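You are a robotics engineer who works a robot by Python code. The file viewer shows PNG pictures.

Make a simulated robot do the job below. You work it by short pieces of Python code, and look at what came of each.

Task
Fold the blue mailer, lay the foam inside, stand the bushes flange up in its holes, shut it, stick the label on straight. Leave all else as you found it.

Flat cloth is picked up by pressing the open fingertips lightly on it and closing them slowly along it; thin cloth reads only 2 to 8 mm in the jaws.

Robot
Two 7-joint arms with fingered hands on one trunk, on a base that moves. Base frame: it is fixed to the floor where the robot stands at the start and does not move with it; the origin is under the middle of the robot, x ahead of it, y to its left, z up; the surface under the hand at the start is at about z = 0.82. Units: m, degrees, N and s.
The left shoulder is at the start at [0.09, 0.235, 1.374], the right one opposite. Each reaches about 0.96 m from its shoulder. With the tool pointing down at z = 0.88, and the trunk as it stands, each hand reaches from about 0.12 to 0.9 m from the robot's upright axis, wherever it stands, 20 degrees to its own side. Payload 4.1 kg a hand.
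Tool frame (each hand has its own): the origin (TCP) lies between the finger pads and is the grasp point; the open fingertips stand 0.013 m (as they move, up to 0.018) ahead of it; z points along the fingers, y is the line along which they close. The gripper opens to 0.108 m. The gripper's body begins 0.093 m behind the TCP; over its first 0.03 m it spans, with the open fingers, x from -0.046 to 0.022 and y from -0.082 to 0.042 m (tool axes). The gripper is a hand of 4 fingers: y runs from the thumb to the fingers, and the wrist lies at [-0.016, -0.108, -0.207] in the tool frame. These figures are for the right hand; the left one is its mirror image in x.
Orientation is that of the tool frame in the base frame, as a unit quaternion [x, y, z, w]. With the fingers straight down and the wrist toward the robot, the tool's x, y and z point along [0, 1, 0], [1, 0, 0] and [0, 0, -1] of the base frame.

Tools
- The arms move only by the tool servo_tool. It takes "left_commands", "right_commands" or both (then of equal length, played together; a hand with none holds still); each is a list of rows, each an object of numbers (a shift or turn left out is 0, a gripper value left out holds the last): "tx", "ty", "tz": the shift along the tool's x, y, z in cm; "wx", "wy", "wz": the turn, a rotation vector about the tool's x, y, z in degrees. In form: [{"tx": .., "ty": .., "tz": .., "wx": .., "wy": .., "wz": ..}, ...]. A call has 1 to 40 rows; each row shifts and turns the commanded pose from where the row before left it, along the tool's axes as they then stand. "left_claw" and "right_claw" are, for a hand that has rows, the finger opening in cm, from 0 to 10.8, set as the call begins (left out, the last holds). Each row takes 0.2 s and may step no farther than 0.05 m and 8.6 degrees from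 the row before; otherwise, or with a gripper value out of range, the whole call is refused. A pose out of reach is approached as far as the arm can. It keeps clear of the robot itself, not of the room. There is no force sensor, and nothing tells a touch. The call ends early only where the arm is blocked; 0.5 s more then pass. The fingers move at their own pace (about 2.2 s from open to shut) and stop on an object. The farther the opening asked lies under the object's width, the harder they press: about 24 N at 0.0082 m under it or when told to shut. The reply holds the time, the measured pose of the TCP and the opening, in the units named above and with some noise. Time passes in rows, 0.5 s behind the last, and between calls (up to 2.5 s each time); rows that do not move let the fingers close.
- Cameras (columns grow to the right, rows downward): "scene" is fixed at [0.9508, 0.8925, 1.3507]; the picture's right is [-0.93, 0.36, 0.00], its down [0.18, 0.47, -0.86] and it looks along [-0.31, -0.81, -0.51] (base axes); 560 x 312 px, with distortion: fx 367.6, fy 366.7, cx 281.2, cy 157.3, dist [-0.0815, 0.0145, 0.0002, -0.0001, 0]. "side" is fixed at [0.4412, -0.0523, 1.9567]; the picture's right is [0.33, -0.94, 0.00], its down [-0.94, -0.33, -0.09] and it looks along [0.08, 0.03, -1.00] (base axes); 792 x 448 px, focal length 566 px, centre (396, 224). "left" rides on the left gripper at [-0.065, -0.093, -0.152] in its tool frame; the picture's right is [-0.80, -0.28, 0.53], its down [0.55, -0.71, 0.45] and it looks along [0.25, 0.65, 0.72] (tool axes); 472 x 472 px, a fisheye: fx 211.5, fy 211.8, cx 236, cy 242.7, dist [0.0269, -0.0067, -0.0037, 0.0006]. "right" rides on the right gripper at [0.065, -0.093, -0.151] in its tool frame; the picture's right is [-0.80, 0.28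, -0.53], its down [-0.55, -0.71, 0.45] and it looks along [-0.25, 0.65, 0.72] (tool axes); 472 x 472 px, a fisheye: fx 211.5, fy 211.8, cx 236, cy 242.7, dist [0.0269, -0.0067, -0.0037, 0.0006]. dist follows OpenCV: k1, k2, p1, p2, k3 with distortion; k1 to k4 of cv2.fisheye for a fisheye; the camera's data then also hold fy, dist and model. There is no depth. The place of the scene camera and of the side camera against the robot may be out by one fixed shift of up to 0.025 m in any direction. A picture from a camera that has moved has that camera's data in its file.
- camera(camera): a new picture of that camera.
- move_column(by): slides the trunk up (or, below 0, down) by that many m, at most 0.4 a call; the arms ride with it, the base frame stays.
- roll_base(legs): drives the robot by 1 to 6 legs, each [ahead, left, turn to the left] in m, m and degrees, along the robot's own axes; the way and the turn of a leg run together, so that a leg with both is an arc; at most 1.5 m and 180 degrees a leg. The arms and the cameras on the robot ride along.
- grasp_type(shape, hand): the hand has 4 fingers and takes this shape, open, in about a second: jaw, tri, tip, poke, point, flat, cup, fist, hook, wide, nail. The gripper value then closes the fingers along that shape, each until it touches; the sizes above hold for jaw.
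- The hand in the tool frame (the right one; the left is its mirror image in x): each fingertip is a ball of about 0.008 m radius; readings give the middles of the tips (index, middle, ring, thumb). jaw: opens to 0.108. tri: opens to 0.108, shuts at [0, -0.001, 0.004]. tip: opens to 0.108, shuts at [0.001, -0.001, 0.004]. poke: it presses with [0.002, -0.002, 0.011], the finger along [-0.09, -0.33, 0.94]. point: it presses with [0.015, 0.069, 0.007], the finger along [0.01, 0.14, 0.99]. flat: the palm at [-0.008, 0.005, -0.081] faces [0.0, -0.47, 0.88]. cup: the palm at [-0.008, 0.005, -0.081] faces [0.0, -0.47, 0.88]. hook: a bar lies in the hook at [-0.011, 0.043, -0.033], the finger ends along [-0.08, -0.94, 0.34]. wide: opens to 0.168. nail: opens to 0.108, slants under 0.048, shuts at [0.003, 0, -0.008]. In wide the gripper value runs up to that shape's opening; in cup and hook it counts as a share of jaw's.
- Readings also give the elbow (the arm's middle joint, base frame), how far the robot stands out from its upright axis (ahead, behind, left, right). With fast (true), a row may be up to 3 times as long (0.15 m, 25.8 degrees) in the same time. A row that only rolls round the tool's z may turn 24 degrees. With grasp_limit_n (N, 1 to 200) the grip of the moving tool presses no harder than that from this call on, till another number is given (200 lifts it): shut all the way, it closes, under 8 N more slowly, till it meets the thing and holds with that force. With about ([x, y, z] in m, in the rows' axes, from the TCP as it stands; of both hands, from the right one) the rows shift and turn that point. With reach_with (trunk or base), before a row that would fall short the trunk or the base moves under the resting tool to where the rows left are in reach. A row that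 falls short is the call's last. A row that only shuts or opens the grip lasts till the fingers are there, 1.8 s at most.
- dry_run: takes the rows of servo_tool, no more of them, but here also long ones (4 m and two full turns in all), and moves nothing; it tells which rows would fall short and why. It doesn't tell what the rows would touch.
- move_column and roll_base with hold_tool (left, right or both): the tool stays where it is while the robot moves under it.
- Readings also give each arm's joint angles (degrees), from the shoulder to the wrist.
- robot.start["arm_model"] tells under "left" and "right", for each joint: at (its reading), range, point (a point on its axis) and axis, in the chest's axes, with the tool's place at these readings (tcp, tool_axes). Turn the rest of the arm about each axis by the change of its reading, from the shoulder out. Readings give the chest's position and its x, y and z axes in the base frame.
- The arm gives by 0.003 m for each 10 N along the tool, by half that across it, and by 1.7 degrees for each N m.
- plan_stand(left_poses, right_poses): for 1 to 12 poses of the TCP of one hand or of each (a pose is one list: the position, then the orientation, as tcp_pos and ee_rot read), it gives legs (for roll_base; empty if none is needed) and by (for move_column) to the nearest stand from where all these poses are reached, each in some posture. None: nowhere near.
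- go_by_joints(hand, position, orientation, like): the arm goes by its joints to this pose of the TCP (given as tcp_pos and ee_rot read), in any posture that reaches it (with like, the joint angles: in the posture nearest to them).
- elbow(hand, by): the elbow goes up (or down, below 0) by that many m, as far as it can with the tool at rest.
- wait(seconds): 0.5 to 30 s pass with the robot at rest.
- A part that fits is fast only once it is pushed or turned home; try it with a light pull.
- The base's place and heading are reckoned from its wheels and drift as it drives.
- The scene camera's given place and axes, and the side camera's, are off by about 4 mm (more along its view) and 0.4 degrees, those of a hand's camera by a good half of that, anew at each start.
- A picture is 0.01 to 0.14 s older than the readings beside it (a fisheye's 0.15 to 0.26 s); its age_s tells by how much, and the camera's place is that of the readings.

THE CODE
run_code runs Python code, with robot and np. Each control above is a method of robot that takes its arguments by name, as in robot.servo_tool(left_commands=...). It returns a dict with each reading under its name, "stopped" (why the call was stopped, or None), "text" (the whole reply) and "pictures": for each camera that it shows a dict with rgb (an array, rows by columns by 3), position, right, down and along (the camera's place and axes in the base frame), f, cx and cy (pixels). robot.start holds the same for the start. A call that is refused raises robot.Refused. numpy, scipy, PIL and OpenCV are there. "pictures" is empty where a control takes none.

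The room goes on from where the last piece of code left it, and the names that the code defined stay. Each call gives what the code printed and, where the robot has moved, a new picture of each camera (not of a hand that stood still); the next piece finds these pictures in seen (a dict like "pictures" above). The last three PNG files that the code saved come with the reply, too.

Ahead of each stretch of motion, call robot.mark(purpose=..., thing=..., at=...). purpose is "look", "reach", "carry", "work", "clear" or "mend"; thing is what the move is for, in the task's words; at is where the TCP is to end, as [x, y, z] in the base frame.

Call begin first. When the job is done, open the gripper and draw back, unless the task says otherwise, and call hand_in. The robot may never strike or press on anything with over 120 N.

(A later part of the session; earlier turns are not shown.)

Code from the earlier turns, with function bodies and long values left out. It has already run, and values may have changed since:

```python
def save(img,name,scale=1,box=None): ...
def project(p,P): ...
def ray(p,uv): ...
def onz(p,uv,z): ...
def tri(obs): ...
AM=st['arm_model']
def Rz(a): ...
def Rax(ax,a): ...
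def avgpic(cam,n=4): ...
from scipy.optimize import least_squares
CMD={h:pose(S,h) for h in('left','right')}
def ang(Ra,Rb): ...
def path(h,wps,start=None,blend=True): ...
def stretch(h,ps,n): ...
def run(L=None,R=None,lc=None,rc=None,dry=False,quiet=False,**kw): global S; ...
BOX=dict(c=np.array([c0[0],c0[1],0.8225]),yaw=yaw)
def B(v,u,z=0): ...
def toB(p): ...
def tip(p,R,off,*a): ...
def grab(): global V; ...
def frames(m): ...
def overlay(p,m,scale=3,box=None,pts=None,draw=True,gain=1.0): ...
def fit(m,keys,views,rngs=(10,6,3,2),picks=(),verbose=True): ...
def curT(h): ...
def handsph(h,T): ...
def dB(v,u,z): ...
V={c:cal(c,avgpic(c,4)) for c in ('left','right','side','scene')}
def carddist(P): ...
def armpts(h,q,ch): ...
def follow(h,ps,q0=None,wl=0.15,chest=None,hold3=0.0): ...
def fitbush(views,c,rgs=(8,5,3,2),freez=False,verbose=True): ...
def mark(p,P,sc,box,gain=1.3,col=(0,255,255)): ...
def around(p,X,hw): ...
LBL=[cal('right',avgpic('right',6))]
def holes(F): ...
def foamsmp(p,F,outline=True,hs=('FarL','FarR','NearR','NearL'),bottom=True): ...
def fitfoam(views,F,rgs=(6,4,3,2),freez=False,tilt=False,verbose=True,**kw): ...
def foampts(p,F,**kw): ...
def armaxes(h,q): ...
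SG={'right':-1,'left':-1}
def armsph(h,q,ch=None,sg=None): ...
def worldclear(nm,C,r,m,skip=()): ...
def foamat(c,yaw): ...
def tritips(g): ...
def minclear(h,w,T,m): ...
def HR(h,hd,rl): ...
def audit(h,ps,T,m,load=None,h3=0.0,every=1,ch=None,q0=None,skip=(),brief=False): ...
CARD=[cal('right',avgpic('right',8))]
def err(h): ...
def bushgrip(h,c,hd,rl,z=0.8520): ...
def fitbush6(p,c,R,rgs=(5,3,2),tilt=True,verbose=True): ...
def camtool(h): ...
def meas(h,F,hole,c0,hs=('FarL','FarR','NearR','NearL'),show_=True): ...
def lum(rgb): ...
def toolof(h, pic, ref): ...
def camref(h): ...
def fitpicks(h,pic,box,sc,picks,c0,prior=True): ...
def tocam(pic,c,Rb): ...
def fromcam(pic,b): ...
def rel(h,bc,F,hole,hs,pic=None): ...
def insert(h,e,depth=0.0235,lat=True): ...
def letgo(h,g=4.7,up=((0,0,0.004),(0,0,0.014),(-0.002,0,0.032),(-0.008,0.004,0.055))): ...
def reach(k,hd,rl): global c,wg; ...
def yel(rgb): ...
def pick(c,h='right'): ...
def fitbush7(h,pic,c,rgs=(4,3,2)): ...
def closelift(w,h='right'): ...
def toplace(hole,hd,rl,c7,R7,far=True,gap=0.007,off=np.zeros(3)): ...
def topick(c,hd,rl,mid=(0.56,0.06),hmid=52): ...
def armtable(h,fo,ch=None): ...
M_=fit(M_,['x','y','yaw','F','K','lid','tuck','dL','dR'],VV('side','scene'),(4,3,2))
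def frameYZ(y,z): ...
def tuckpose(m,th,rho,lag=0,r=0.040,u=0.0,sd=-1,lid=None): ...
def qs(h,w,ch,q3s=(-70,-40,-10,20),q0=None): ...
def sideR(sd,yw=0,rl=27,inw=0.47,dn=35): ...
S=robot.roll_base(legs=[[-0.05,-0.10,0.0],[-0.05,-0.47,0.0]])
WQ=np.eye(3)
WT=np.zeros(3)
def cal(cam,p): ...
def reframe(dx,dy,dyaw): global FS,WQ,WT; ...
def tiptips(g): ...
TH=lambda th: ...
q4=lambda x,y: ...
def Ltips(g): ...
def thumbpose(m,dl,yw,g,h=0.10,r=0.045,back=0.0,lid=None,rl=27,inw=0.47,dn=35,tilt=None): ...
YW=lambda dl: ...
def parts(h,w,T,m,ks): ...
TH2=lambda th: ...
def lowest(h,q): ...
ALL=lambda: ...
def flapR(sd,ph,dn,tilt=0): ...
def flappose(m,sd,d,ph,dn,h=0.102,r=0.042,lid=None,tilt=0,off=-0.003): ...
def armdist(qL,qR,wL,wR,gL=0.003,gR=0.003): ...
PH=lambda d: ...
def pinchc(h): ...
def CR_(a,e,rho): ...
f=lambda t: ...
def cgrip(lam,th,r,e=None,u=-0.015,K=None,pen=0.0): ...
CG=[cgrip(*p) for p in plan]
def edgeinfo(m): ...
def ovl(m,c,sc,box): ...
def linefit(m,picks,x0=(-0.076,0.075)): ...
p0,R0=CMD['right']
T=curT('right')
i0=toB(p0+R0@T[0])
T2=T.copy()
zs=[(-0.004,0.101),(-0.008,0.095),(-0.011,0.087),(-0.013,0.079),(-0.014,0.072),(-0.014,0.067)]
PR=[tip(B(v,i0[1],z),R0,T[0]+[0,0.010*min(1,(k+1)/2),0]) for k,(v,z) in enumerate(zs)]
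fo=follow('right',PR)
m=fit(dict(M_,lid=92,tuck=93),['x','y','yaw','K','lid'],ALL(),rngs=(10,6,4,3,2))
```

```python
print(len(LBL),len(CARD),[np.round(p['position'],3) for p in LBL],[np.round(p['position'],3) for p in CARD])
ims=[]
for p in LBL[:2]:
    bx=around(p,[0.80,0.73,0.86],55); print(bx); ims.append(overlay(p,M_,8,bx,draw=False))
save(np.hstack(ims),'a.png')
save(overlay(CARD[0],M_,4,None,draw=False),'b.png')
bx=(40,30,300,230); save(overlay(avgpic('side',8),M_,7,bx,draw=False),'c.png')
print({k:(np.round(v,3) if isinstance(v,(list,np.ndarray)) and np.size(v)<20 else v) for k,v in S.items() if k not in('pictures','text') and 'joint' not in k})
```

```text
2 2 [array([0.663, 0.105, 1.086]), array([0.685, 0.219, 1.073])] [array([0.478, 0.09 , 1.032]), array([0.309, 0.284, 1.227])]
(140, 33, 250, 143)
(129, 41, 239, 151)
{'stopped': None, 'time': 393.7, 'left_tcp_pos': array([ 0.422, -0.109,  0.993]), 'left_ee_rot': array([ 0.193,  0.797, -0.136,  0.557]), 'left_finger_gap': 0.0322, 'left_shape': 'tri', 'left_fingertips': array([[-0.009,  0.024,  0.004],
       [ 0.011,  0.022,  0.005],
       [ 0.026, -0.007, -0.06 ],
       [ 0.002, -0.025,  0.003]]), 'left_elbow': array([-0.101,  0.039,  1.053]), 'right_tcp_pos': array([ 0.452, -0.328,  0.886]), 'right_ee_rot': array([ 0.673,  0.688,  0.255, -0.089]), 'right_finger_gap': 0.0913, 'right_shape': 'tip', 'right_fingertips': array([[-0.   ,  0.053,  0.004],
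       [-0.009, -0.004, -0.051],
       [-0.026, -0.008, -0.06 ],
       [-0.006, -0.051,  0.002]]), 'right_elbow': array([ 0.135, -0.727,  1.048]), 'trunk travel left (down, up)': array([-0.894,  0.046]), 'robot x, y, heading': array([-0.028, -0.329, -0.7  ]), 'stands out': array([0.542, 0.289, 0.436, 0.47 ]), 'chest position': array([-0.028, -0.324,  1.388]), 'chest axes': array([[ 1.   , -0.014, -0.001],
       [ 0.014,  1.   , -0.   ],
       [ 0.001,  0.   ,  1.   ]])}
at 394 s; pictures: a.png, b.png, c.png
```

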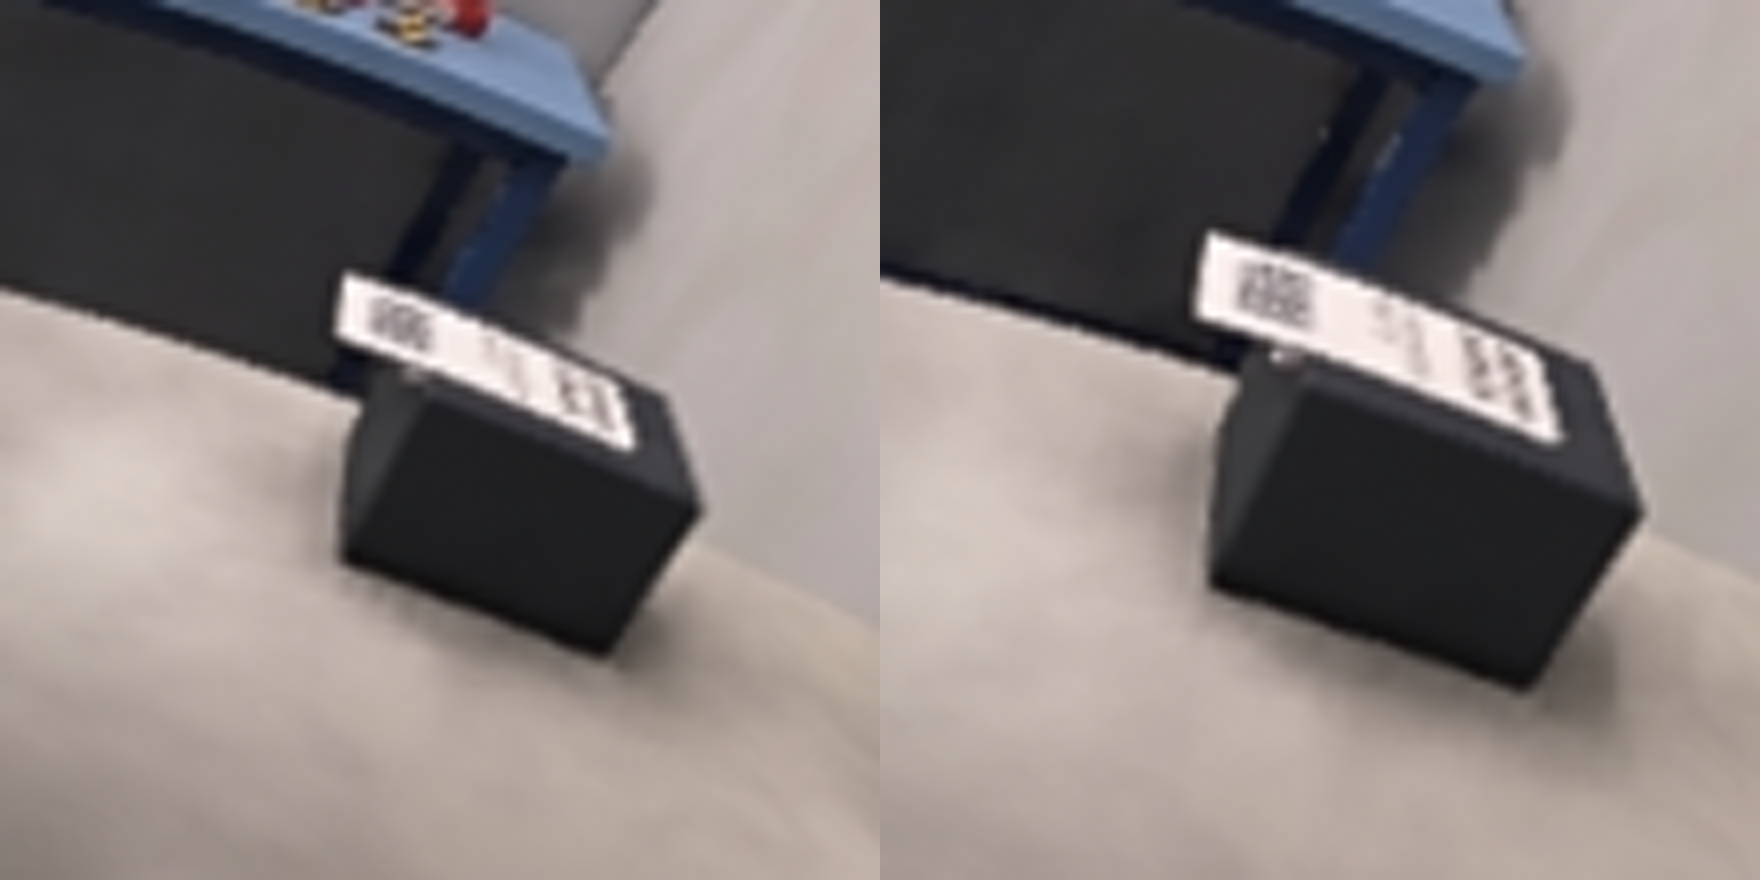

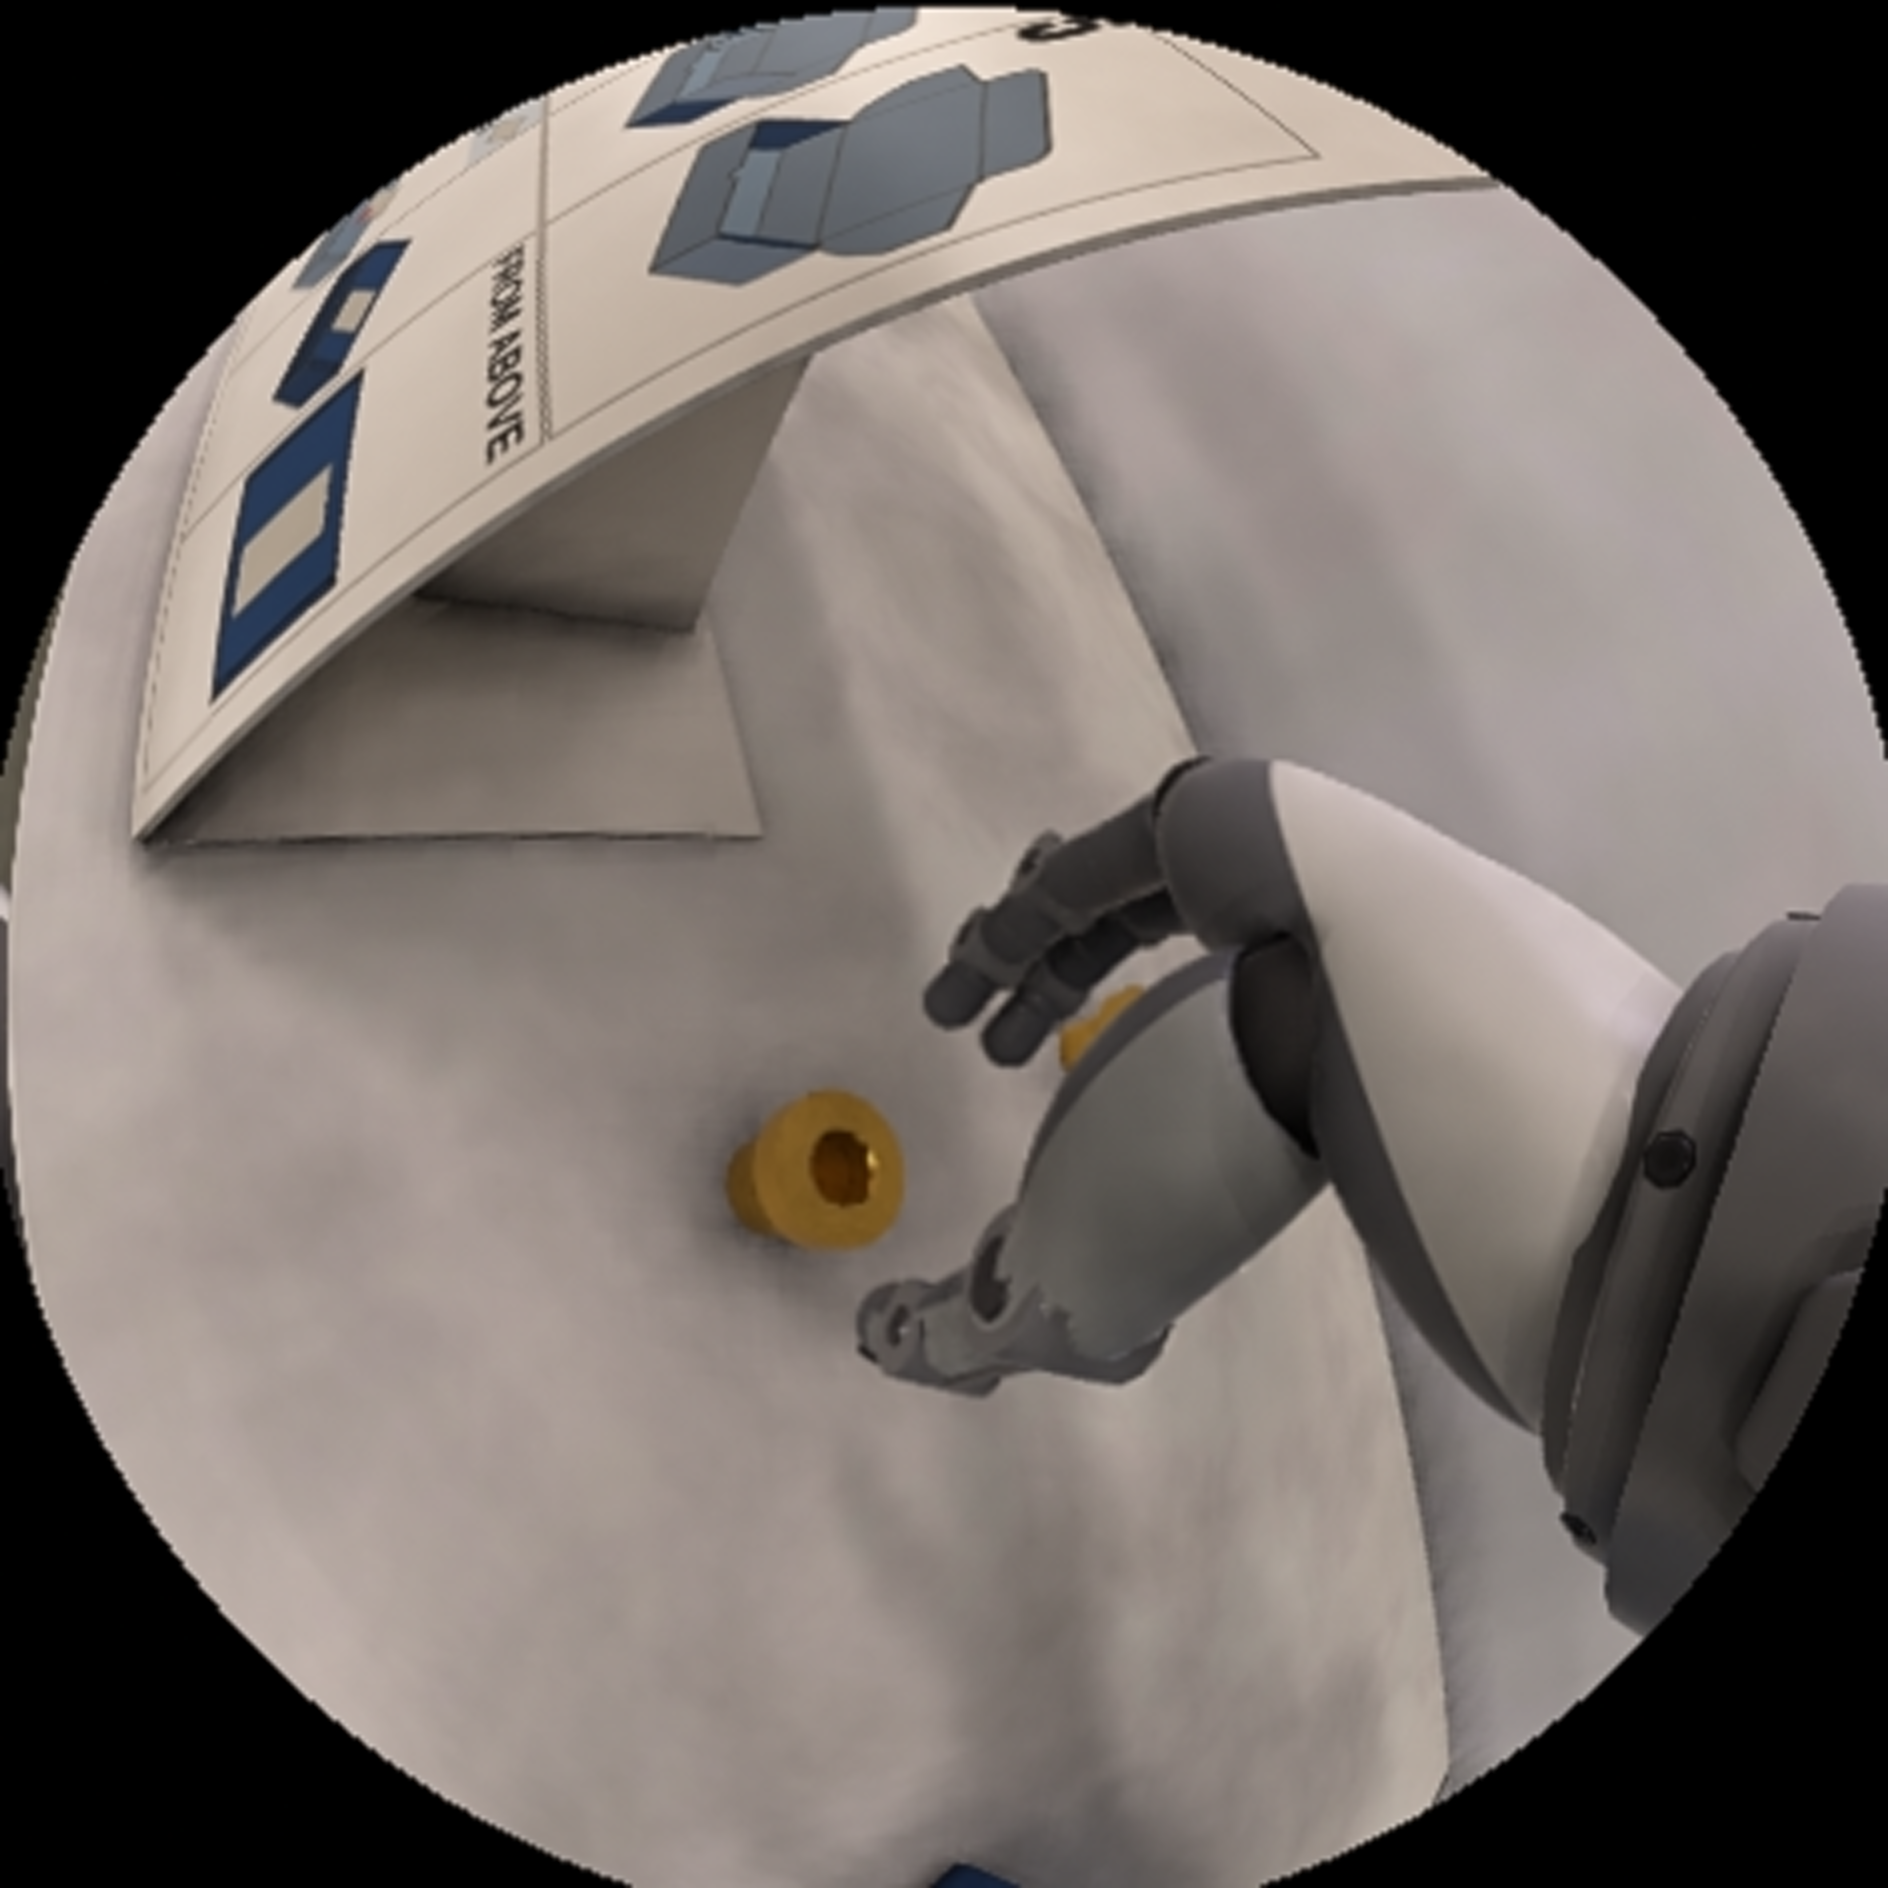

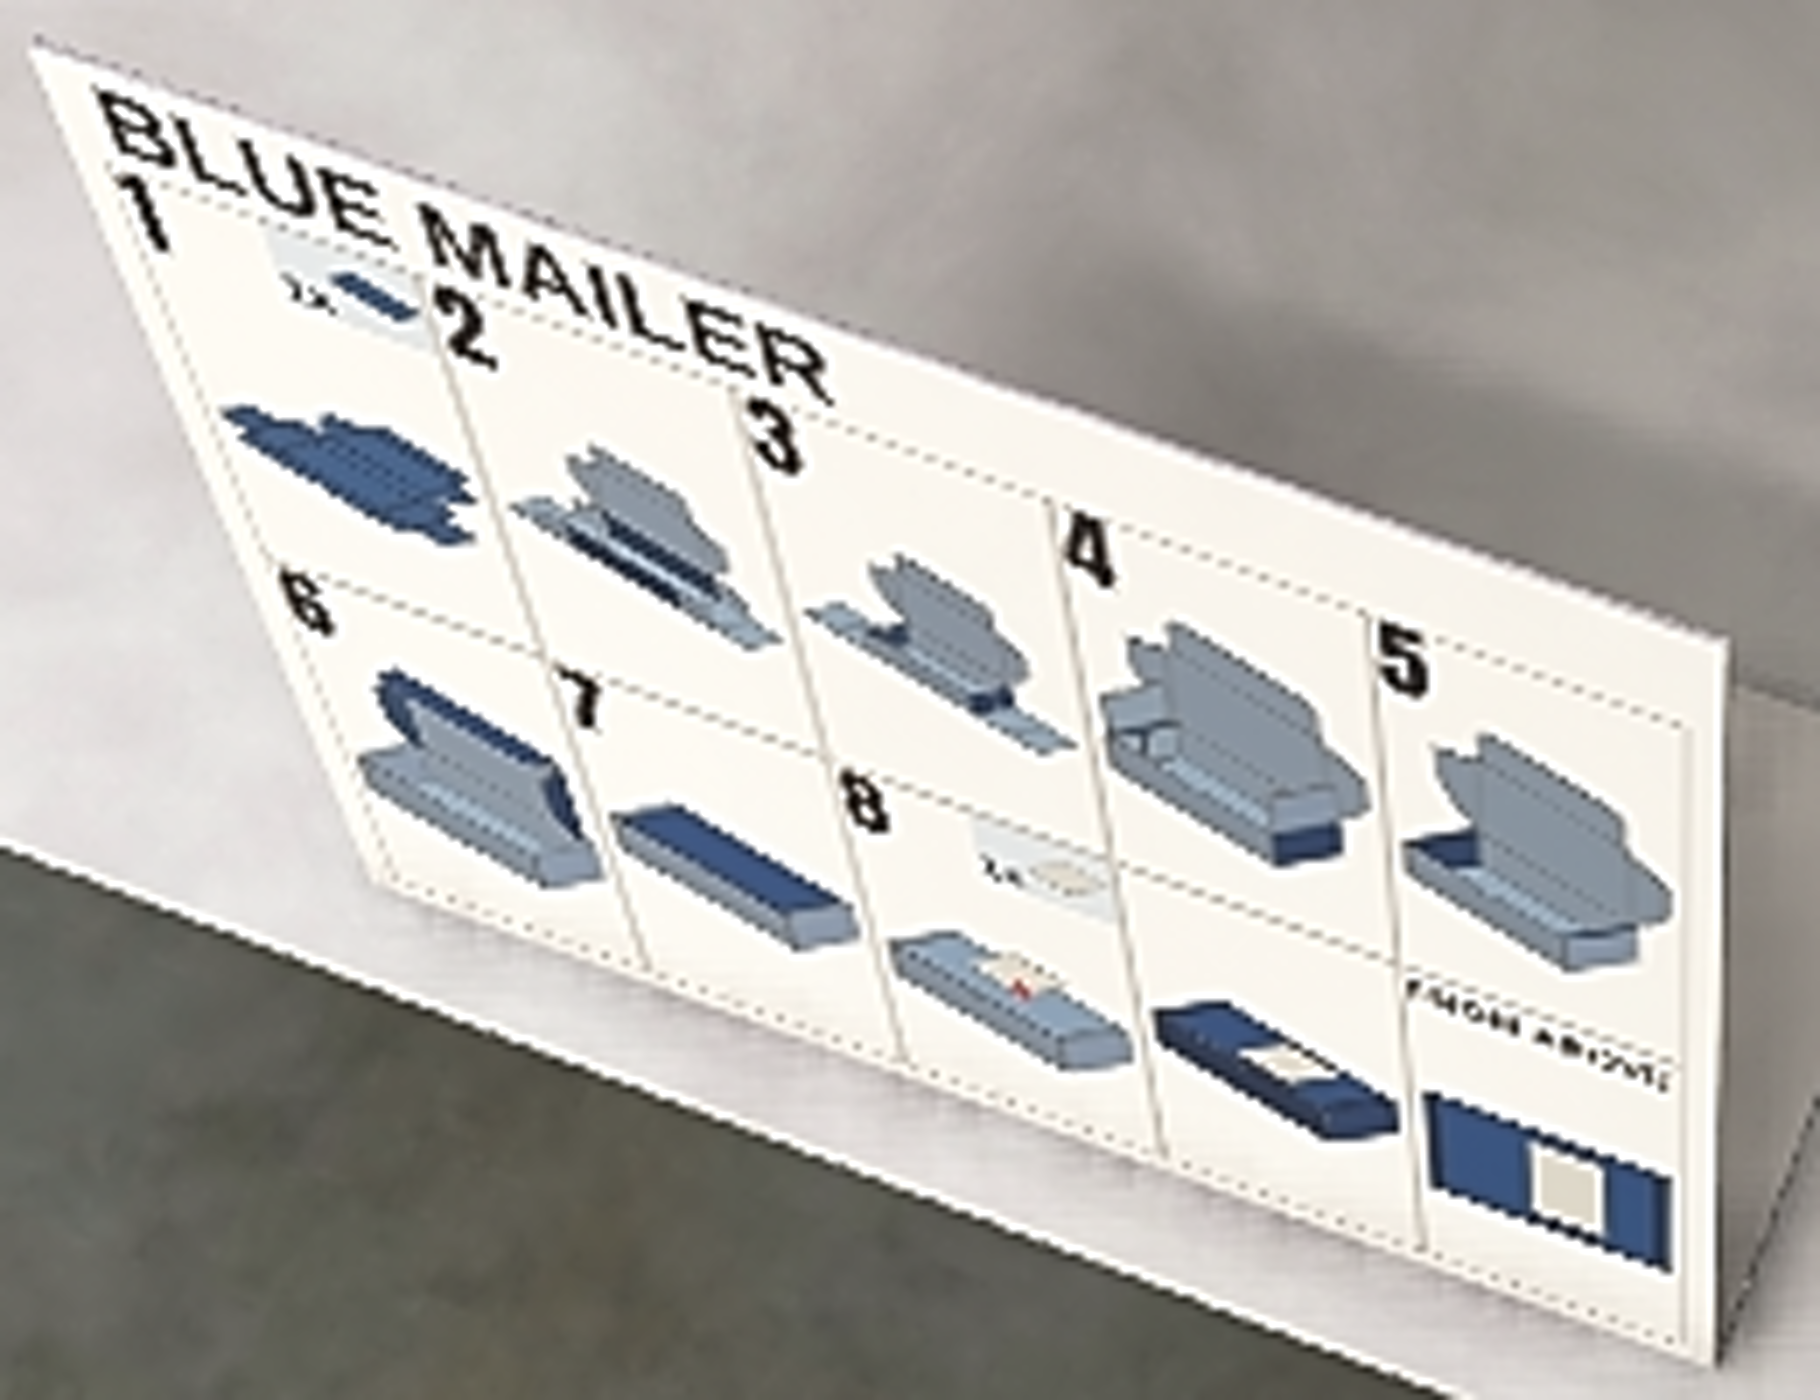

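```python
def uvz(q,o,sc=8): return (np.array(q,float)+0.5)/sc-0.5+np.array(o)
o0=(140,33); o1=(129,41)
P0={'bf':(343,560),'bb':(605,657),'tb':(703,510),'tf':(428,395),'tbl':(668,395),'bfl':(343,430),'Lfr':(336,333),'Lfl':(344,272),'Lbr':(634,447),'Lbl':(618,378)}
P1={'bf':(1208,583),'bb':(1530,692),'tb':(1645,510),'tf':(1305,385),'tbl':(1592,362),'bfl':(1210,425),'Lfr':(1196,315),'Lfl':(1207,230),'Lbr':(1563,440),'Lbl':(1538,347)}
for k in P0:
    a=uvz(P0[k],o0); b=uvz(np.array(P1[k])-[880,0],o1)
    t=tri([(LBL[0],a),(LBL[1],b)])
    print(k,t, np.round(onz(LBL[1],b,0.821),3) if k[0]=='b' else '')
# fit block + label
def mdl(x):
    cx,cy,yw,L,W,H,lx0,lx1,ly,lw,lz=x; R=Rz(yw); o=np.array([cx,cy,0.821]); f=lambda a,b,c:o+R@np.array([a,b,c])
    return {'bf':f(0,0,0),'bb':f(L,0,0),'tb':f(L,0,H),'tf':f(0,0,H),'tbl':f(L,W,H),'bfl':f(0,W,0),'Lfr':f(lx0,W/2+ly-lw/2,H+lz),'Lfl':f(lx0,W/2+ly+lw/2,H+lz),'Lbr':f(lx1,W/2+ly-lw/2,H+0.001),'Lbl':f(lx1,W/2+ly+lw/2,H+0.001)}
def rs(x):
    M=mdl(x); o=[]
    for k in P0:
        o+=list(project(LBL[0],M[k][None])[0]-uvz(P0[k],o0))+list(project(LBL[1],M[k][None])[0]-uvz(np.array(P1[k])-[880,0],o1))
    return np.array(o+[x[8]*1000])
s=least_squares(rs,[0.775,0.683,0,0.09,0.09,0.06,-0.035,0.07,0,0.07,0.001]); print(np.round(s.x,4),np.round(np.abs(s.fun).max(),1))
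LB0=s.x; print({k:np.round(v,3).tolist() for k,v in mdl(s.x).items()})
print(WQ,WT)
```

```text
bf (array([0.78419818, 0.71846223, 0.80548866]), [0.001447579582245608, 0.0014475795822456784]) [0.777 0.69  0.821]
bb (array([0.88974192, 0.69636509, 0.81475228]), [0.0003273078216380354, 0.0003273078216381612]) [0.885 0.685 0.821]
tb (array([0.90847943, 0.74276781, 0.8712185 ]), [0.0009540029987587371, 0.0009540029987584784]) 
tf (array([0.7872762 , 0.7342754 , 0.87397649]), [0.0008784039817295549, 0.0008784039817295846]) 
tbl (array([0.92627803, 0.91825418, 0.85894256]), [0.0003534421442405944, 0.000353442144240472]) 
bfl (array([0.77127754, 0.77077834, 0.83569219]), [0.0007006203439407901, 0.0007006203439406556]) [0.776 0.805 0.821]
Lfr (array([0.74806357, 0.74295415, 0.88168843]), [0.0003866125773767121, 0.0003866125773766312]) 
Lfl (array([0.74997174, 0.82937039, 0.88102944]), [0.0014842309316526214, 0.0014842309316526634]) 
Lbr (array([0.86902763, 0.73850765, 0.88485078]), [0.0009258972117505646, 0.0009258972117501569]) 
Lbl (array([0.88753484, 0.87176177, 0.86984648]), [0.00031609944194964867, 0.0003160994419495854]) 
[ 7.771e-01  6.867e-01 -7.582e-01  1.085e-01  1.213e-01  7.190e-02
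 -3.350e-02  8.240e-02  3.000e-04  7.620e-02  7.000e-04] 1.1
{'bf': [0.777, 0.687, 0.821], 'bb': [0.886, 0.685, 0.821], 'tb': [0.886, 0.685, 0.893], 'tf': [0.777, 0.687, 0.893], 'tbl': [0.887, 0.806, 0.893], 'bfl': [0.779, 0.808, 0.821], 'Lfr': [0.744, 0.71, 0.894], 'Lfl': [0.745, 0.786, 0.894], 'Lbr': [0.86, 0.708, 0.894], 'Lbl': [0.861, 0.785, 0.894]}
[[ 0.99992537  0.012217    0.        ]
 [-0.012217    0.99992537  0.        ]
 [ 0.          0.          1.        ]] [ 0.00038091 -0.00713818  0.        ]
at 394 s; pictures: none, as the robot has not moved
```

```python
M_.update({k:m[k] for k in ('x','y','yaw','K')}); M_.update(lid=182-M_['K'],tuck=93,dL=88,dR=88); BOX['c'][:2]=[M_['x'],M_['y']]; BOX['yaw']=M_['yaw']
def RL(psi,p,yaw=0): return Rz(yaw)@Rax([0,1,0],p)@Rz(psi)@frameYZ([0,0,-1],[1,0,0])
ch0=np.array(S['chest position'])
def mind(h,q,w,T,ch):
    nm,C,r=armsph(h,q,ch); n2,C2,r2=handsph(h,T); C=np.vstack([C,C2@w[1].T+w[0]]); r=np.r_[r,r2]; nm=nm+n2
    d=carddist(C)-r; i=d.argmin(); dt=np.hypot(np.maximum(0.4105+0.021*C[:,1]-C[:,0],0),np.maximum(C[:,2]-0.821,0))-r; j=dt.argmin(); return nm[i],round(d[i]*1e3),nm[j],round(dt[j]*1e3)
TL=tritips(0.024)
for psi in (0,-20):
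  for dy in (0.6,0.7):
    ch=ch0+[0,dy,0]
    wT=(np.array([0.42,0.74-dy,1.0]),RL(psi,12))
    P1=path('left',[wT]); f1=follow('left',P1)
    P2=path('left',[(np.array([0.755,0.748,0.894]),RL(psi,8))],start=(wT[0]+[0,dy,0],wT[1])); f2=follow('left',P2,q0=f1[-1][0],chest=ch)
    print(psi,dy,len(P1),max(o[1] for o in f1),max(o[2] for o in f1),f1[-1][0],'|',max(o[1] for o in f2),max(o[2] for o in f2),f2[-1][0],min((mind('left',o[0],w,TL,ch) for o,w in zip(f2,P2)),key=lambda t:t[1]),mind('left',f2[-1][0],P2[-1],TL,ch))
    w3=(B(-0.045,-0.019,0.105),RL(psi,20,BOX['yaw'])); P3=path('left',[w3],start=wT); f3=follow('left',P3,q0=f1[-1][0])
    print('    place',max(o[1] for o in f3),max(o[2] for o in f3),f3[-1][0],np.round(armpts('left',f3[-1][0],ch0)[[3,5]],2).tolist())
```

```text
0 0.6 14 8 0.0 [-11, 1, 27, 133, 23, -86, 159] | 13 0.0 [34, 6, 38, 58, 10, -50, 147] ('wrist', 70, 'mid', 16) ('wrist', 70, 'mid', 16)
    place 7 65.0 [-17, -20, -28, 112, -16, -66, 169] [[-0.03, -0.23, 1.04], [0.31, -0.25, 1.08]]
0 0.7 14 6 0.0 [-15, -9, 11, 138, 7, -83, 163] | 12 0.0 [31, -4, 32, 65, 0, -48, 157] ('wrist', 70, 'mid', 16) ('wrist', 70, 'mid', 16)
    place 6 65.0 [-17, -20, -28, 112, -16, -66, 169] [[-0.03, -0.23, 1.04], [0.31, -0.25, 1.08]]
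-20 0.6 13 10 0.0 [-18, 21, 25, 127, 52, -81, 156] | 15 0.0 [32, 21, 21, 50, 44, -56, 130] ('midT', 120, 'mid', 89) ('wrist', 142, 'mid', 16)
    place 6 11.8 [-13, -20, -27, 112, -10, -74, 169] [[-0.0, -0.23, 1.04], [0.33, -0.26, 1.09]]
-20 0.7 13 9 0.0 [-17, 7, 16, 136, 36, -87, 157] | 12 0.0 [29, 9, 22, 63, 29, -58, 139] ('midT', 120, 'mid', 89) ('wrist', 142, 'mid', 16)
    place 7 11.8 [-13, -20, -27, 112, -10, -74, 169] [[-0.0, -0.23, 1.04], [0.33, -0.26, 1.09]]
at 394 s; pictures: none, as the robot has not moved
```

```python
print(np.round(AM['left']['range']).tolist())
mB=dict(M_)
for psi in (-15,-25,-35):
    dy=0.64; ch=ch0+[0,dy,0]
    wT=(np.array([0.44,0.76-dy,1.03]),RL(psi-10,15))
    P1=path('left',[wT]); f1=follow('left',P1)
    P2=path('left',[(np.array([0.66,0.775,0.925]),RL(psi,12)),(np.array([0.756,0.748,0.894]),RL(psi,12))],start=(wT[0]+[0,dy,0],wT[1])); f2=follow('left',P2,q0=f1[-1][0],chest=ch)
    print(psi,len(P1),max(o[1] for o in f1),max(o[2] for o in f1),f1[-1][0],'|',max(o[1] for o in f2),max(o[2] for o in f2),f2[-1][0],min((mind('left',o[0],w,TL,ch) for o,w in zip(f2,P2)),key=lambda t:t[1])[:2],mind('left',f2[-1][0],P2[-1],TL,ch)[2:])
    for dr in (0,-0.09,-0.18):
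        chr_=ch0+[0,dr,0]
        w3=(B(-0.045,-0.019,0.105),RL(psi,22,BOX['yaw'])); P3=path('left',[w3],start=(wT[0]+[0,dr,0],wT[1])); f3=follow('left',P3,q0=f1[-1][0],chest=chr_)
        print('    place',dr,max(o[1] for o in f3),max(o[2] for o in f3),f3[-1][0],np.round(armpts('left',f3[-1][0],chr_)[[3,5]],2).tolist(),parts('left',w3,tritips(0.012),mB,['lid','F']))
```

```text
[[-66.0, 170.0], [-23.0, 147.0], [-147.0, 147.0], [2.0, 144.0], [-164.0, 164.0], [-115.0, 115.0], [-172.0, 172.0]]
-15 13 10 0.0 [-12, 24, 26, 129, 56, -91, 159] | 11 0.0 [31, 14, 23, 58, 28, -59, 143] ('wrist', 124) ('mid', 19)
    place 0 8 26.8 [-13, -20, -26, 112, -11, -75, 169] [[-0.0, -0.23, 1.03], [0.33, -0.25, 1.09]] lid:midT 8 | F:midT -0
    place -0.09 8 0.0 [-12, -20, -19, 117, -11, -80, 169] [[0.0, -0.31, 1.03], [0.33, -0.29, 1.11]] lid:midT 8 | F:midT -0
    place -0.18 8 0.0 [-10, -13, -8, 122, 0, -85, 164] [[0.01, -0.35, 1.02], [0.33, -0.29, 1.1]] lid:midT 8 | F:midT -0
-25 13 12 0.0 [-15, 35, 23, 123, 70, -84, 154] | 13 0.0 [32, 23, 10, 52, 48, -59, 136] ('midT', 145) ('mid', 19)
    place 0 8 1.0 [-10, -20, -25, 112, -8, -80, 169] [[0.01, -0.23, 1.03], [0.34, -0.25, 1.1]] lid:idxT 7 | F:idx -1
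    place -0.09 8 0.0 [-9, -13, -17, 120, 3, -85, 165] [[0.02, -0.27, 1.02], [0.34, -0.25, 1.11]] lid:idxT 7 | F:idx -1
    place -0.18 7 0.0 [-8, -5, -7, 123, 15, -89, 162] [[0.02, -0.3, 1.01], [0.34, -0.25, 1.1]] lid:idxT 7 | F:idx -1
-35 13 13 0.0 [-16, 46, 19, 117, 84, -78, 146] | 18 0.1 [38, 31, -2, 38, 71, -59, 121] ('midT', 145) ('mid', 19)
    place 0 7 0.0 [-7, -13, -24, 114, 7, -83, 166] [[0.03, -0.18, 1.02], [0.35, -0.22, 1.09]] lid:idxT 4 | F:idx -4
    place -0.09 7 0.0 [-7, -4, -16, 120, 18, -87, 163] [[0.03, -0.21, 1.01], [0.35, -0.22, 1.09]] lid:idxT 4 | F:idx -4
    place -0.18 7 0.0 [-7, 8, -9, 123, 31, -87, 163] [[0.02, -0.22, 1.01], [0.35, -0.22, 1.1]] lid:idxT 4 | F:idx -4
at 394 s; pictures: none, as the robot has not moved
```

```python
def RL(psi,p,yaw=0): return Rz(yaw)@Rax([0,1,0],p)@Rz(psi)@frameYZ([0,0,1],[1,0,0])
TL=tritips(0.02)
for psi,p in ((0,30),(0,36),(-15,33),(-25,33)):
    dy=0.64; ch=ch0+[0,dy,0]
    wT=(np.array([0.45,0.76-dy,1.03]),RL(psi-8,42))
    P1=path('left',[wT]); f1=follow('left',P1)
    P2=path('left',[(np.array([0.66,0.765,0.94]),RL(psi,p+3)),(np.array([0.754,0.748,0.896]),RL(psi,p))],start=(wT[0]+[0,dy,0],wT[1])); f2=follow('left',P2,q0=f1[-1][0],chest=ch)
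    print(psi,p,len(P1),max(o[1] for o in f1),max(o[2] for o in f1),f1[-1][0],'|',max(o[1] for o in f2),max(o[2] for o in f2),f2[-1][0],min((mind('left',o[0],w,TL,ch) for o,w in zip(f2,P2)),key=lambda t:t[1])[:2],min((mind('left',o[0],w,TL,ch) for o,w in zip(f2,P2)),key=lambda t:t[3])[2:],np.round(armpts('left',f2[-1][0],ch)[[3,5]],2).tolist())
    for dr in (0,-0.09):
        chr_=ch0+[0,dr,0]
        w3=(B(-0.047,-0.019,0.095),RL(psi,p,BOX['yaw'])); P3=path('left',[w3],start=(wT[0]+[0,dr,0],wT[1])); f3=follow('left',P3,q0=f1[-1][0],chest=chr_)
        print('    place',dr,max(o[1] for o in f3),max(o[2] for o in f3),f3[-1][0],np.round(armpts('left',f3[-1][0],chr_)[[3,5]],2).tolist(),parts('left',w3,tritips(0.012),mB,['lid','F']))
```

```text
0 30 11 9 0.2 [-23, 72, -19, 104, -100, -31, 169] | 15 29.6 [34, 41, -66, 38, -90, -46, 169] ('wr', -4) ('wrist', 27) [[0.27, 0.76, 1.15], [0.52, 0.73, 0.93]]
    place 0 10 0.0 [-2, 10, -51, 80, -110, -52, 120] [[0.05, -0.04, 1.01], [0.24, -0.3, 0.93]] lid:thbT 8 | F:thbT 3
    place -0.09 9 0.0 [-5, 21, -46, 87, -109, -48, 126] [[0.03, -0.06, 1.02], [0.24, -0.3, 0.93]] lid:thbT 8 | F:thbT 3
0 36 11 9 0.2 [-23, 72, -19, 104, -100, -31, 169] | 19 22.4 [34, 43, -65, 41, -90, -40, 169] ('wr', 2) ('thbT', 51) [[0.27, 0.77, 1.16], [0.52, 0.73, 0.95]]
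    place 0 11 0.0 [-3, 10, -50, 85, -102, -47, 111] [[0.04, -0.04, 1.01], [0.24, -0.3, 0.95]] lid:thbT 8 | F:thbT 7
    place -0.09 10 0.0 [-7, 20, -45, 91, -101, -42, 117] [[0.02, -0.06, 1.02], [0.24, -0.3, 0.95]] lid:thbT 8 | F:thbT 7
-15 33 10 13 39.7 [-13, 83, -39, 106, -90, -42, 169] | 8 63.3 [32, 46, -62, 47, -90, -37, 169] ('wr', 11) ('wrist', 33) [[0.25, 0.79, 1.16], [0.51, 0.74, 0.96]]
    place 0 15 27.8 [16, 26, -76, 85, -87, -62, 131] [[0.16, 0.05, 1.05], [0.25, -0.25, 0.94]] lid:thbT 8 | F:thbT 4
    place -0.09 16 28.2 [16, 38, -77, 89, -89, -62, 139] [[0.16, 0.03, 1.08], [0.25, -0.25, 0.93]] lid:thbT 8 | F:thbT 4
-25 33 10 14 67.6 [-17, 79, -31, 107, -90, -35, 169] | 8 89.0 [31, 47, -60, 50, -90, -33, 169] ('wr', 14) ('wrist', 25) [[0.25, 0.8, 1.16], [0.51, 0.73, 0.97]]
    place 0 18 56.0 [24, 31, -85, 84, -87, -63, 145] [[0.21, 0.07, 1.08], [0.27, -0.22, 0.93]] lid:thbT 8 | F:thbT 4
    place -0.09 20 56.4 [26, 42, -90, 87, -88, -66, 154] [[0.21, 0.05, 1.12], [0.27, -0.22, 0.92]] lid:thbT 8 | F:thbT 4
at 394 s; pictures: none, as the robot has not moved
```

```python
res=[]
for dy in (0.64,0.76,0.88):
  for dx in (0,):
   for dz in (0,-0.12):
    for psi,p in ((0,34),(10,34),(20,34)):
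      ch=ch0+[dx,dy,dz]
      wT=(np.array([0.46,0.745-dy,1.0]),RL(psi,42))
      P1=path('left',[wT]); f1=follow('left',P1)
      P2=path('left',[(np.array([0.66,0.748-0.09*np.tan(np.radians(psi)),0.935]),RL(psi,p+2)),(np.array([0.754,0.748,0.896]),RL(psi,p))],start=(wT[0]+[dx,dy,0],wT[1])); f2=follow('left',P2,q0=f1[-1][0],chest=ch)
      md=[mind('left',o[0],w,TL,ch) for o,w in zip(f2,P2)]
      print(dy,dz,psi,p,len(P1),max(o[1] for o in f1),max(o[2] for o in f1),f1[-1][0],'|',max(o[1] for o in f2),max(o[2] for o in f2),f2[-1][0],min(md,key=lambda t:t[1])[:2],min(md,key=lambda t:t[3])[2:])
```

```text
0.64 0 0 34 11 5 0.1 [-24, 55, -13, 104, -96, -24, 146] | 24 24.7 [34, 43, -65, 40, -90, -42, 169] ('wr', 7) ('wrist', 43)
0.64 0 10 34 12 6 0.0 [-23, 50, -17, 107, -80, -31, 119] | 18 1.4 [33, 38, -57, 33, -99, -44, 169] ('wr', 3) ('wrist', 43)
0.64 0 20 34 13 7 0.0 [-20, 48, -23, 109, -73, -44, 103] | 17 0.1 [29, 32, -42, 33, -100, -44, 152] ('wr', -17) ('wrist', 39)
0.64 -0.12 0 34 11 5 0.1 [-24, 55, -13, 104, -96, -24, 146] | 30 0.5 [29, 53, -48, 59, -98, -31, 169] ('wr', 35) ('wrist', 43)
0.64 -0.12 10 34 12 6 0.0 [-23, 50, -17, 107, -80, -31, 119] | 25 0.1 [23, 45, -34, 62, -90, -29, 142] ('wr', 12) ('wrist', 43)
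0.64 -0.12 20 34 13 7 0.0 [-20, 48, -23, 109, -73, -44, 103] | 21 0.1 [23, 40, -34, 63, -79, -37, 122] ('wr', -15) ('wrist', 39)
0.76 0 0 34 11 6 0.0 [-19, 44, -26, 112, -77, -32, 111] | 14 0.1 [30, 33, -49, 41, -108, -39, 169] ('wr', 41) ('wrist', 43)
0.76 0 10 34 12 7 0.0 [-17, 41, -31, 114, -72, -44, 97] | 14 0.1 [28, 28, -45, 42, -99, -42, 150] ('wr', 3) ('wrist', 43)
0.76 0 20 34 13 8 0.0 [-15, 36, -34, 113, -73, -53, 86] | 14 0.1 [29, 23, -43, 40, -92, -48, 135] ('wr', -27) ('wrist', 39)
0.76 -0.12 0 34 11 6 0.0 [-19, 44, -26, 112, -77, -32, 111] | 25 0.1 [24, 39, -35, 67, -90, -27, 140] ('wr', 58) ('wrist', 43)
0.76 -0.12 10 34 12 7 0.0 [-17, 41, -31, 114, -72, -44, 97] | 21 0.1 [23, 34, -36, 69, -78, -35, 119] ('cam', 19) ('wrist', 43)
0.76 -0.12 20 34 13 8 0.0 [-15, 36, -34, 113, -73, -53, 86] | 19 0.1 [24, 29, -36, 67, -74, -44, 106] ('cam', -5) ('wrist', 39)
0.88 0 0 34 11 7 0.0 [-12, 32, -40, 115, -73, -43, 93] | 14 0.1 [31, 22, -49, 43, -99, -41, 153] ('wr', 38) ('wrist', 43)
0.88 0 10 34 12 7 0.0 [-11, 26, -42, 113, -74, -52, 83] | 14 0.1 [30, 18, -47, 41, -92, -47, 137] ('cam', 19) ('wrist', 43)
0.88 0 20 34 13 8 0.0 [-10, 21, -43, 111, -78, -60, 76] | 14 0.1 [32, 12, -45, 36, -89, -54, 127] ('wr', -19) ('wrist', 39)
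0.88 -0.12 0 34 11 7 0.0 [-12, 32, -40, 115, -73, -43, 93] | 21 0.1 [26, 27, -38, 69, -80, -33, 120] ('cam', 59) ('wrist', 43)
0.88 -0.12 10 34 12 7 0.0 [-11, 26, -42, 113, -74, -52, 83] | 20 0.1 [26, 22, -38, 68, -75, -42, 106] ('cam', 19) ('wrist', 43)
0.88 -0.12 20 34 13 8 0.0 [-10, 21, -43, 111, -78, -60, 76] | 21 0.1 [27, 17, -38, 65, -75, -51, 98] ('cam', -5) ('wrist', 39)
at 394 s; pictures: none, as the robot has not moved
```

```python
for dy in (0.72,0.80,0.88):
  for dx in (0.06,0.10):
    for psi,p in ((-6,34),(0,34)):
      ch=ch0+[dx,dy,0]
      wT=(np.array([0.43,0.76-dy,1.03]),RL(psi,42))
      P1=path('left',[wT]); f1=follow('left',P1)
      P2=path('left',[(np.array([0.66,0.748-0.09*np.tan(np.radians(psi)),0.935]),RL(psi,p+2)),(np.array([0.754,0.748,0.896]),RL(psi,p))],start=(wT[0]+[dx,dy,0],wT[1])); f2=follow('left',P2,q0=f1[-1][0],chest=ch)
      md=[mind('left',o[0],w,TL,ch) for o,w in zip(f2,P2)]
      print(dy,dx,psi,p,len(P1),max(o[1] for o in f1),max(o[2] for o in f1),f1[-1][0],'|',max(o[1] for o in f2),max(o[2] for o in f2),f2[-1][0],min(md,key=lambda t:t[1])[:2],min(md,key=lambda t:t[3])[2:])
print(SG)
save(overlay(V['side'],M_,2,None,draw=False,pts=[np.array([x,y,0.0]) for x,y in ((0.35,0.2),(0.35,0.8),(0.0,0.8),(-0.25,0.8))]),'a.png')
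```

```text
0.72 0.06 -6 34 11 5 0.0 [-28, 52, -13, 114, -91, -21, 139] | 21 9.4 [29, 46, -68, 54, -90, -48, 169] ('wr', 52) ('wrist', 42)
0.72 0.06 0 34 11 6 0.0 [-27, 51, -17, 116, -80, -28, 121] | 11 0.1 [21, 39, -44, 54, -108, -39, 166] ('wr', 33) ('wrist', 43)
0.72 0.1 -6 34 11 5 0.0 [-28, 52, -13, 114, -91, -21, 139] | 24 3.0 [25, 49, -66, 60, -93, -50, 169] ('wr', 59) ('wrist', 42)
0.72 0.1 0 34 11 6 0.0 [-27, 51, -17, 116, -80, -28, 121] | 9 0.1 [14, 41, -41, 62, -107, -39, 162] ('wr', 39) ('wrist', 43)
0.8 0.06 -6 34 11 5 0.0 [-23, 46, -26, 120, -76, -29, 113] | 10 0.1 [22, 36, -48, 56, -107, -39, 165] ('wr', 63) ('wrist', 42)
0.8 0.06 0 34 11 6 0.0 [-21, 45, -30, 121, -72, -38, 103] | 10 0.1 [20, 33, -44, 57, -102, -40, 153] ('wr', 49) ('wrist', 43)
0.8 0.1 -6 34 11 5 0.0 [-23, 46, -26, 120, -76, -29, 113] | 9 0.1 [16, 37, -45, 64, -106, -39, 160] ('wr', 60) ('wrist', 42)
0.8 0.1 0 34 11 6 0.0 [-21, 45, -30, 121, -72, -38, 103] | 9 0.0 [15, 34, -43, 65, -101, -40, 149] ('wr', 42) ('wrist', 43)
0.88 0.06 -6 34 11 7 0.0 [-17, 39, -38, 122, -71, -38, 97] | 10 0.1 [23, 28, -48, 57, -102, -40, 154] ('wr', 63) ('wrist', 42)
0.88 0.06 0 34 11 7 0.0 [-16, 36, -40, 122, -70, -45, 90] | 10 0.0 [22, 26, -46, 58, -97, -42, 143] ('wr', 54) ('wrist', 43)
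0.88 0.1 -6 34 11 7 0.0 [-17, 39, -38, 122, -71, -38, 97] | 9 0.0 [17, 30, -47, 65, -101, -41, 149] ('wr', 70) ('wrist', 42)
0.88 0.1 0 34 11 7 0.0 [-16, 36, -40, 122, -70, -45, 90] | 9 0.0 [16, 27, -45, 65, -96, -43, 138] ('wr', 58) ('wrist', 43)
{'right': -1, 'left': -1}
at 394 s; pictures: a.png
```

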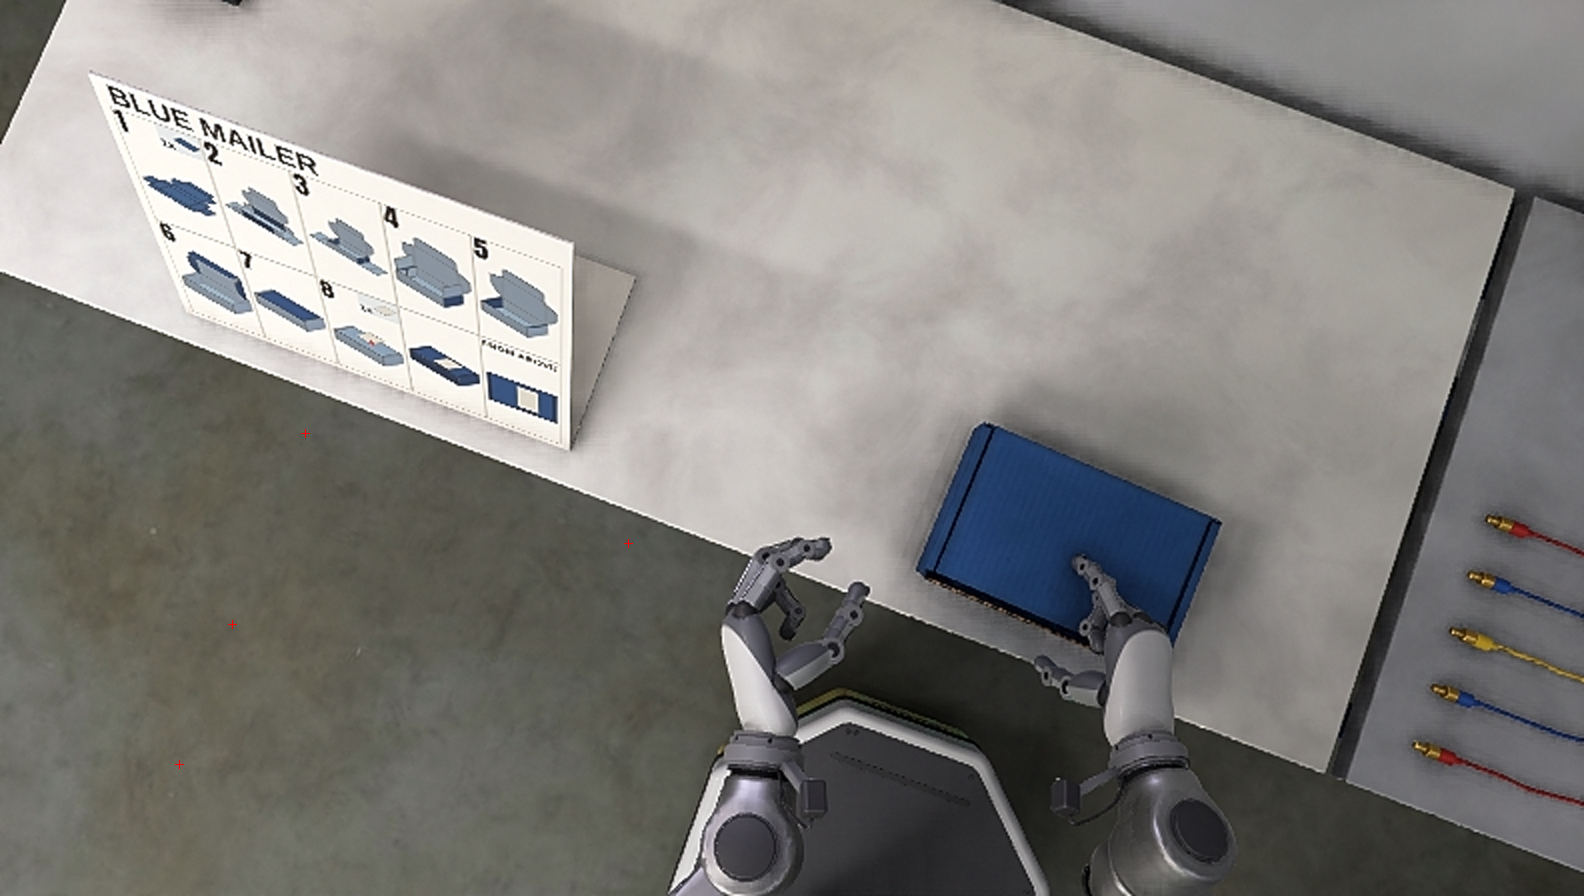

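```python
dx,dy=0.06,0.82
wTL=(np.array([0.425,0.755-dy,1.03]),RL(-3,42))
RP=CR_(0,0,30)
wTR=(np.array([0.41,-0.44,1.02]),CR_(0,8,30))
p0,R0=CMD['right']
PR=path('right',[(p0+[0,0,0.012],R0,0.012),(p0+[-0.003,-0.008,0.055],R0,0.022),(wTR[0],wTR[1],0.028)])
PL=stretch('left',[wTL],max(11,len(PR)))
fl=follow('left',PL); fr=follow('right',PR); print(len(PL),len(PR),fl[-1],max(o[1] for o in fl),fr[-1],max(o[1] for o in fr),ang(CMD['left'][1],wTL[1])/len(PL))
print(min(armdist(a[0],b[0],c,d,0.02,0.05)[2] for a,b,c,d in zip(fl,fr+[fr[-1]]*20,PL,PR+[PR[-1]]*20)))
for h,q,w,T in (('left',fl[-1][0],wTL,tritips(0.02)),('right',fr[-1][0],wTR,tiptips(0.005))):
    print(h,min((mind(h,q,(w[0]+t*np.array([dx,dy,0]),w[1]),T,ch0+t*np.array([dx,dy,0])) for t in np.linspace(0,1,25)),key=lambda t:t[1]))
robot.mark(purpose='clear',thing='blue mailer (lid)',at=np.round(wTR[0],3).tolist())
run(L=PL,R=PR,lc=2.0,rc=0.5)
grab()
save(overlay(V['side'],M_,5,around(V['side'],B(0.0,0,0.07),95),draw=False),'a.png')
save(overlay(V['scene'],M_,9,around(V['scene'],B(0.0,0,0.07),50),draw=False,gain=1.4),'c.png')
save(overlay(V['right'],M_,6,around(V['right'],B(0.0,0,0.07),120),draw=False,gain=1.4),'b.png')
```

```text
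11 8 ([-21, 44, -32, 122, -73, -37, 103], 5, 0.0) 6 ([12, 52, -61, 137, -10, -59, 98], 5, 0.0) 5 7.2570281018362355
168
left ('idxT', 67, 'thbT', 186)
right ('mid', 41, 'thbT', 187)
left tcp [ 0.4268 -0.0642  1.0292] err mm [ 1.8  0.8 -0.8] deg 0.1 gap 0.0198 q [-19, 49, -35, 122, -73, -41, 107] elbow [-0.04  0.19  1.13]
right tcp [ 0.41   -0.4412  1.0201] err mm [ 0.  -1.2  0.1] deg 0.1 gap 0.0035 q [11, 52, -62, 138, -11, -60, 98] elbow [ 0.12 -0.85  1.14]
at 397 s; pictures: scene, right, left, side, a.png, c.png, b.png
```

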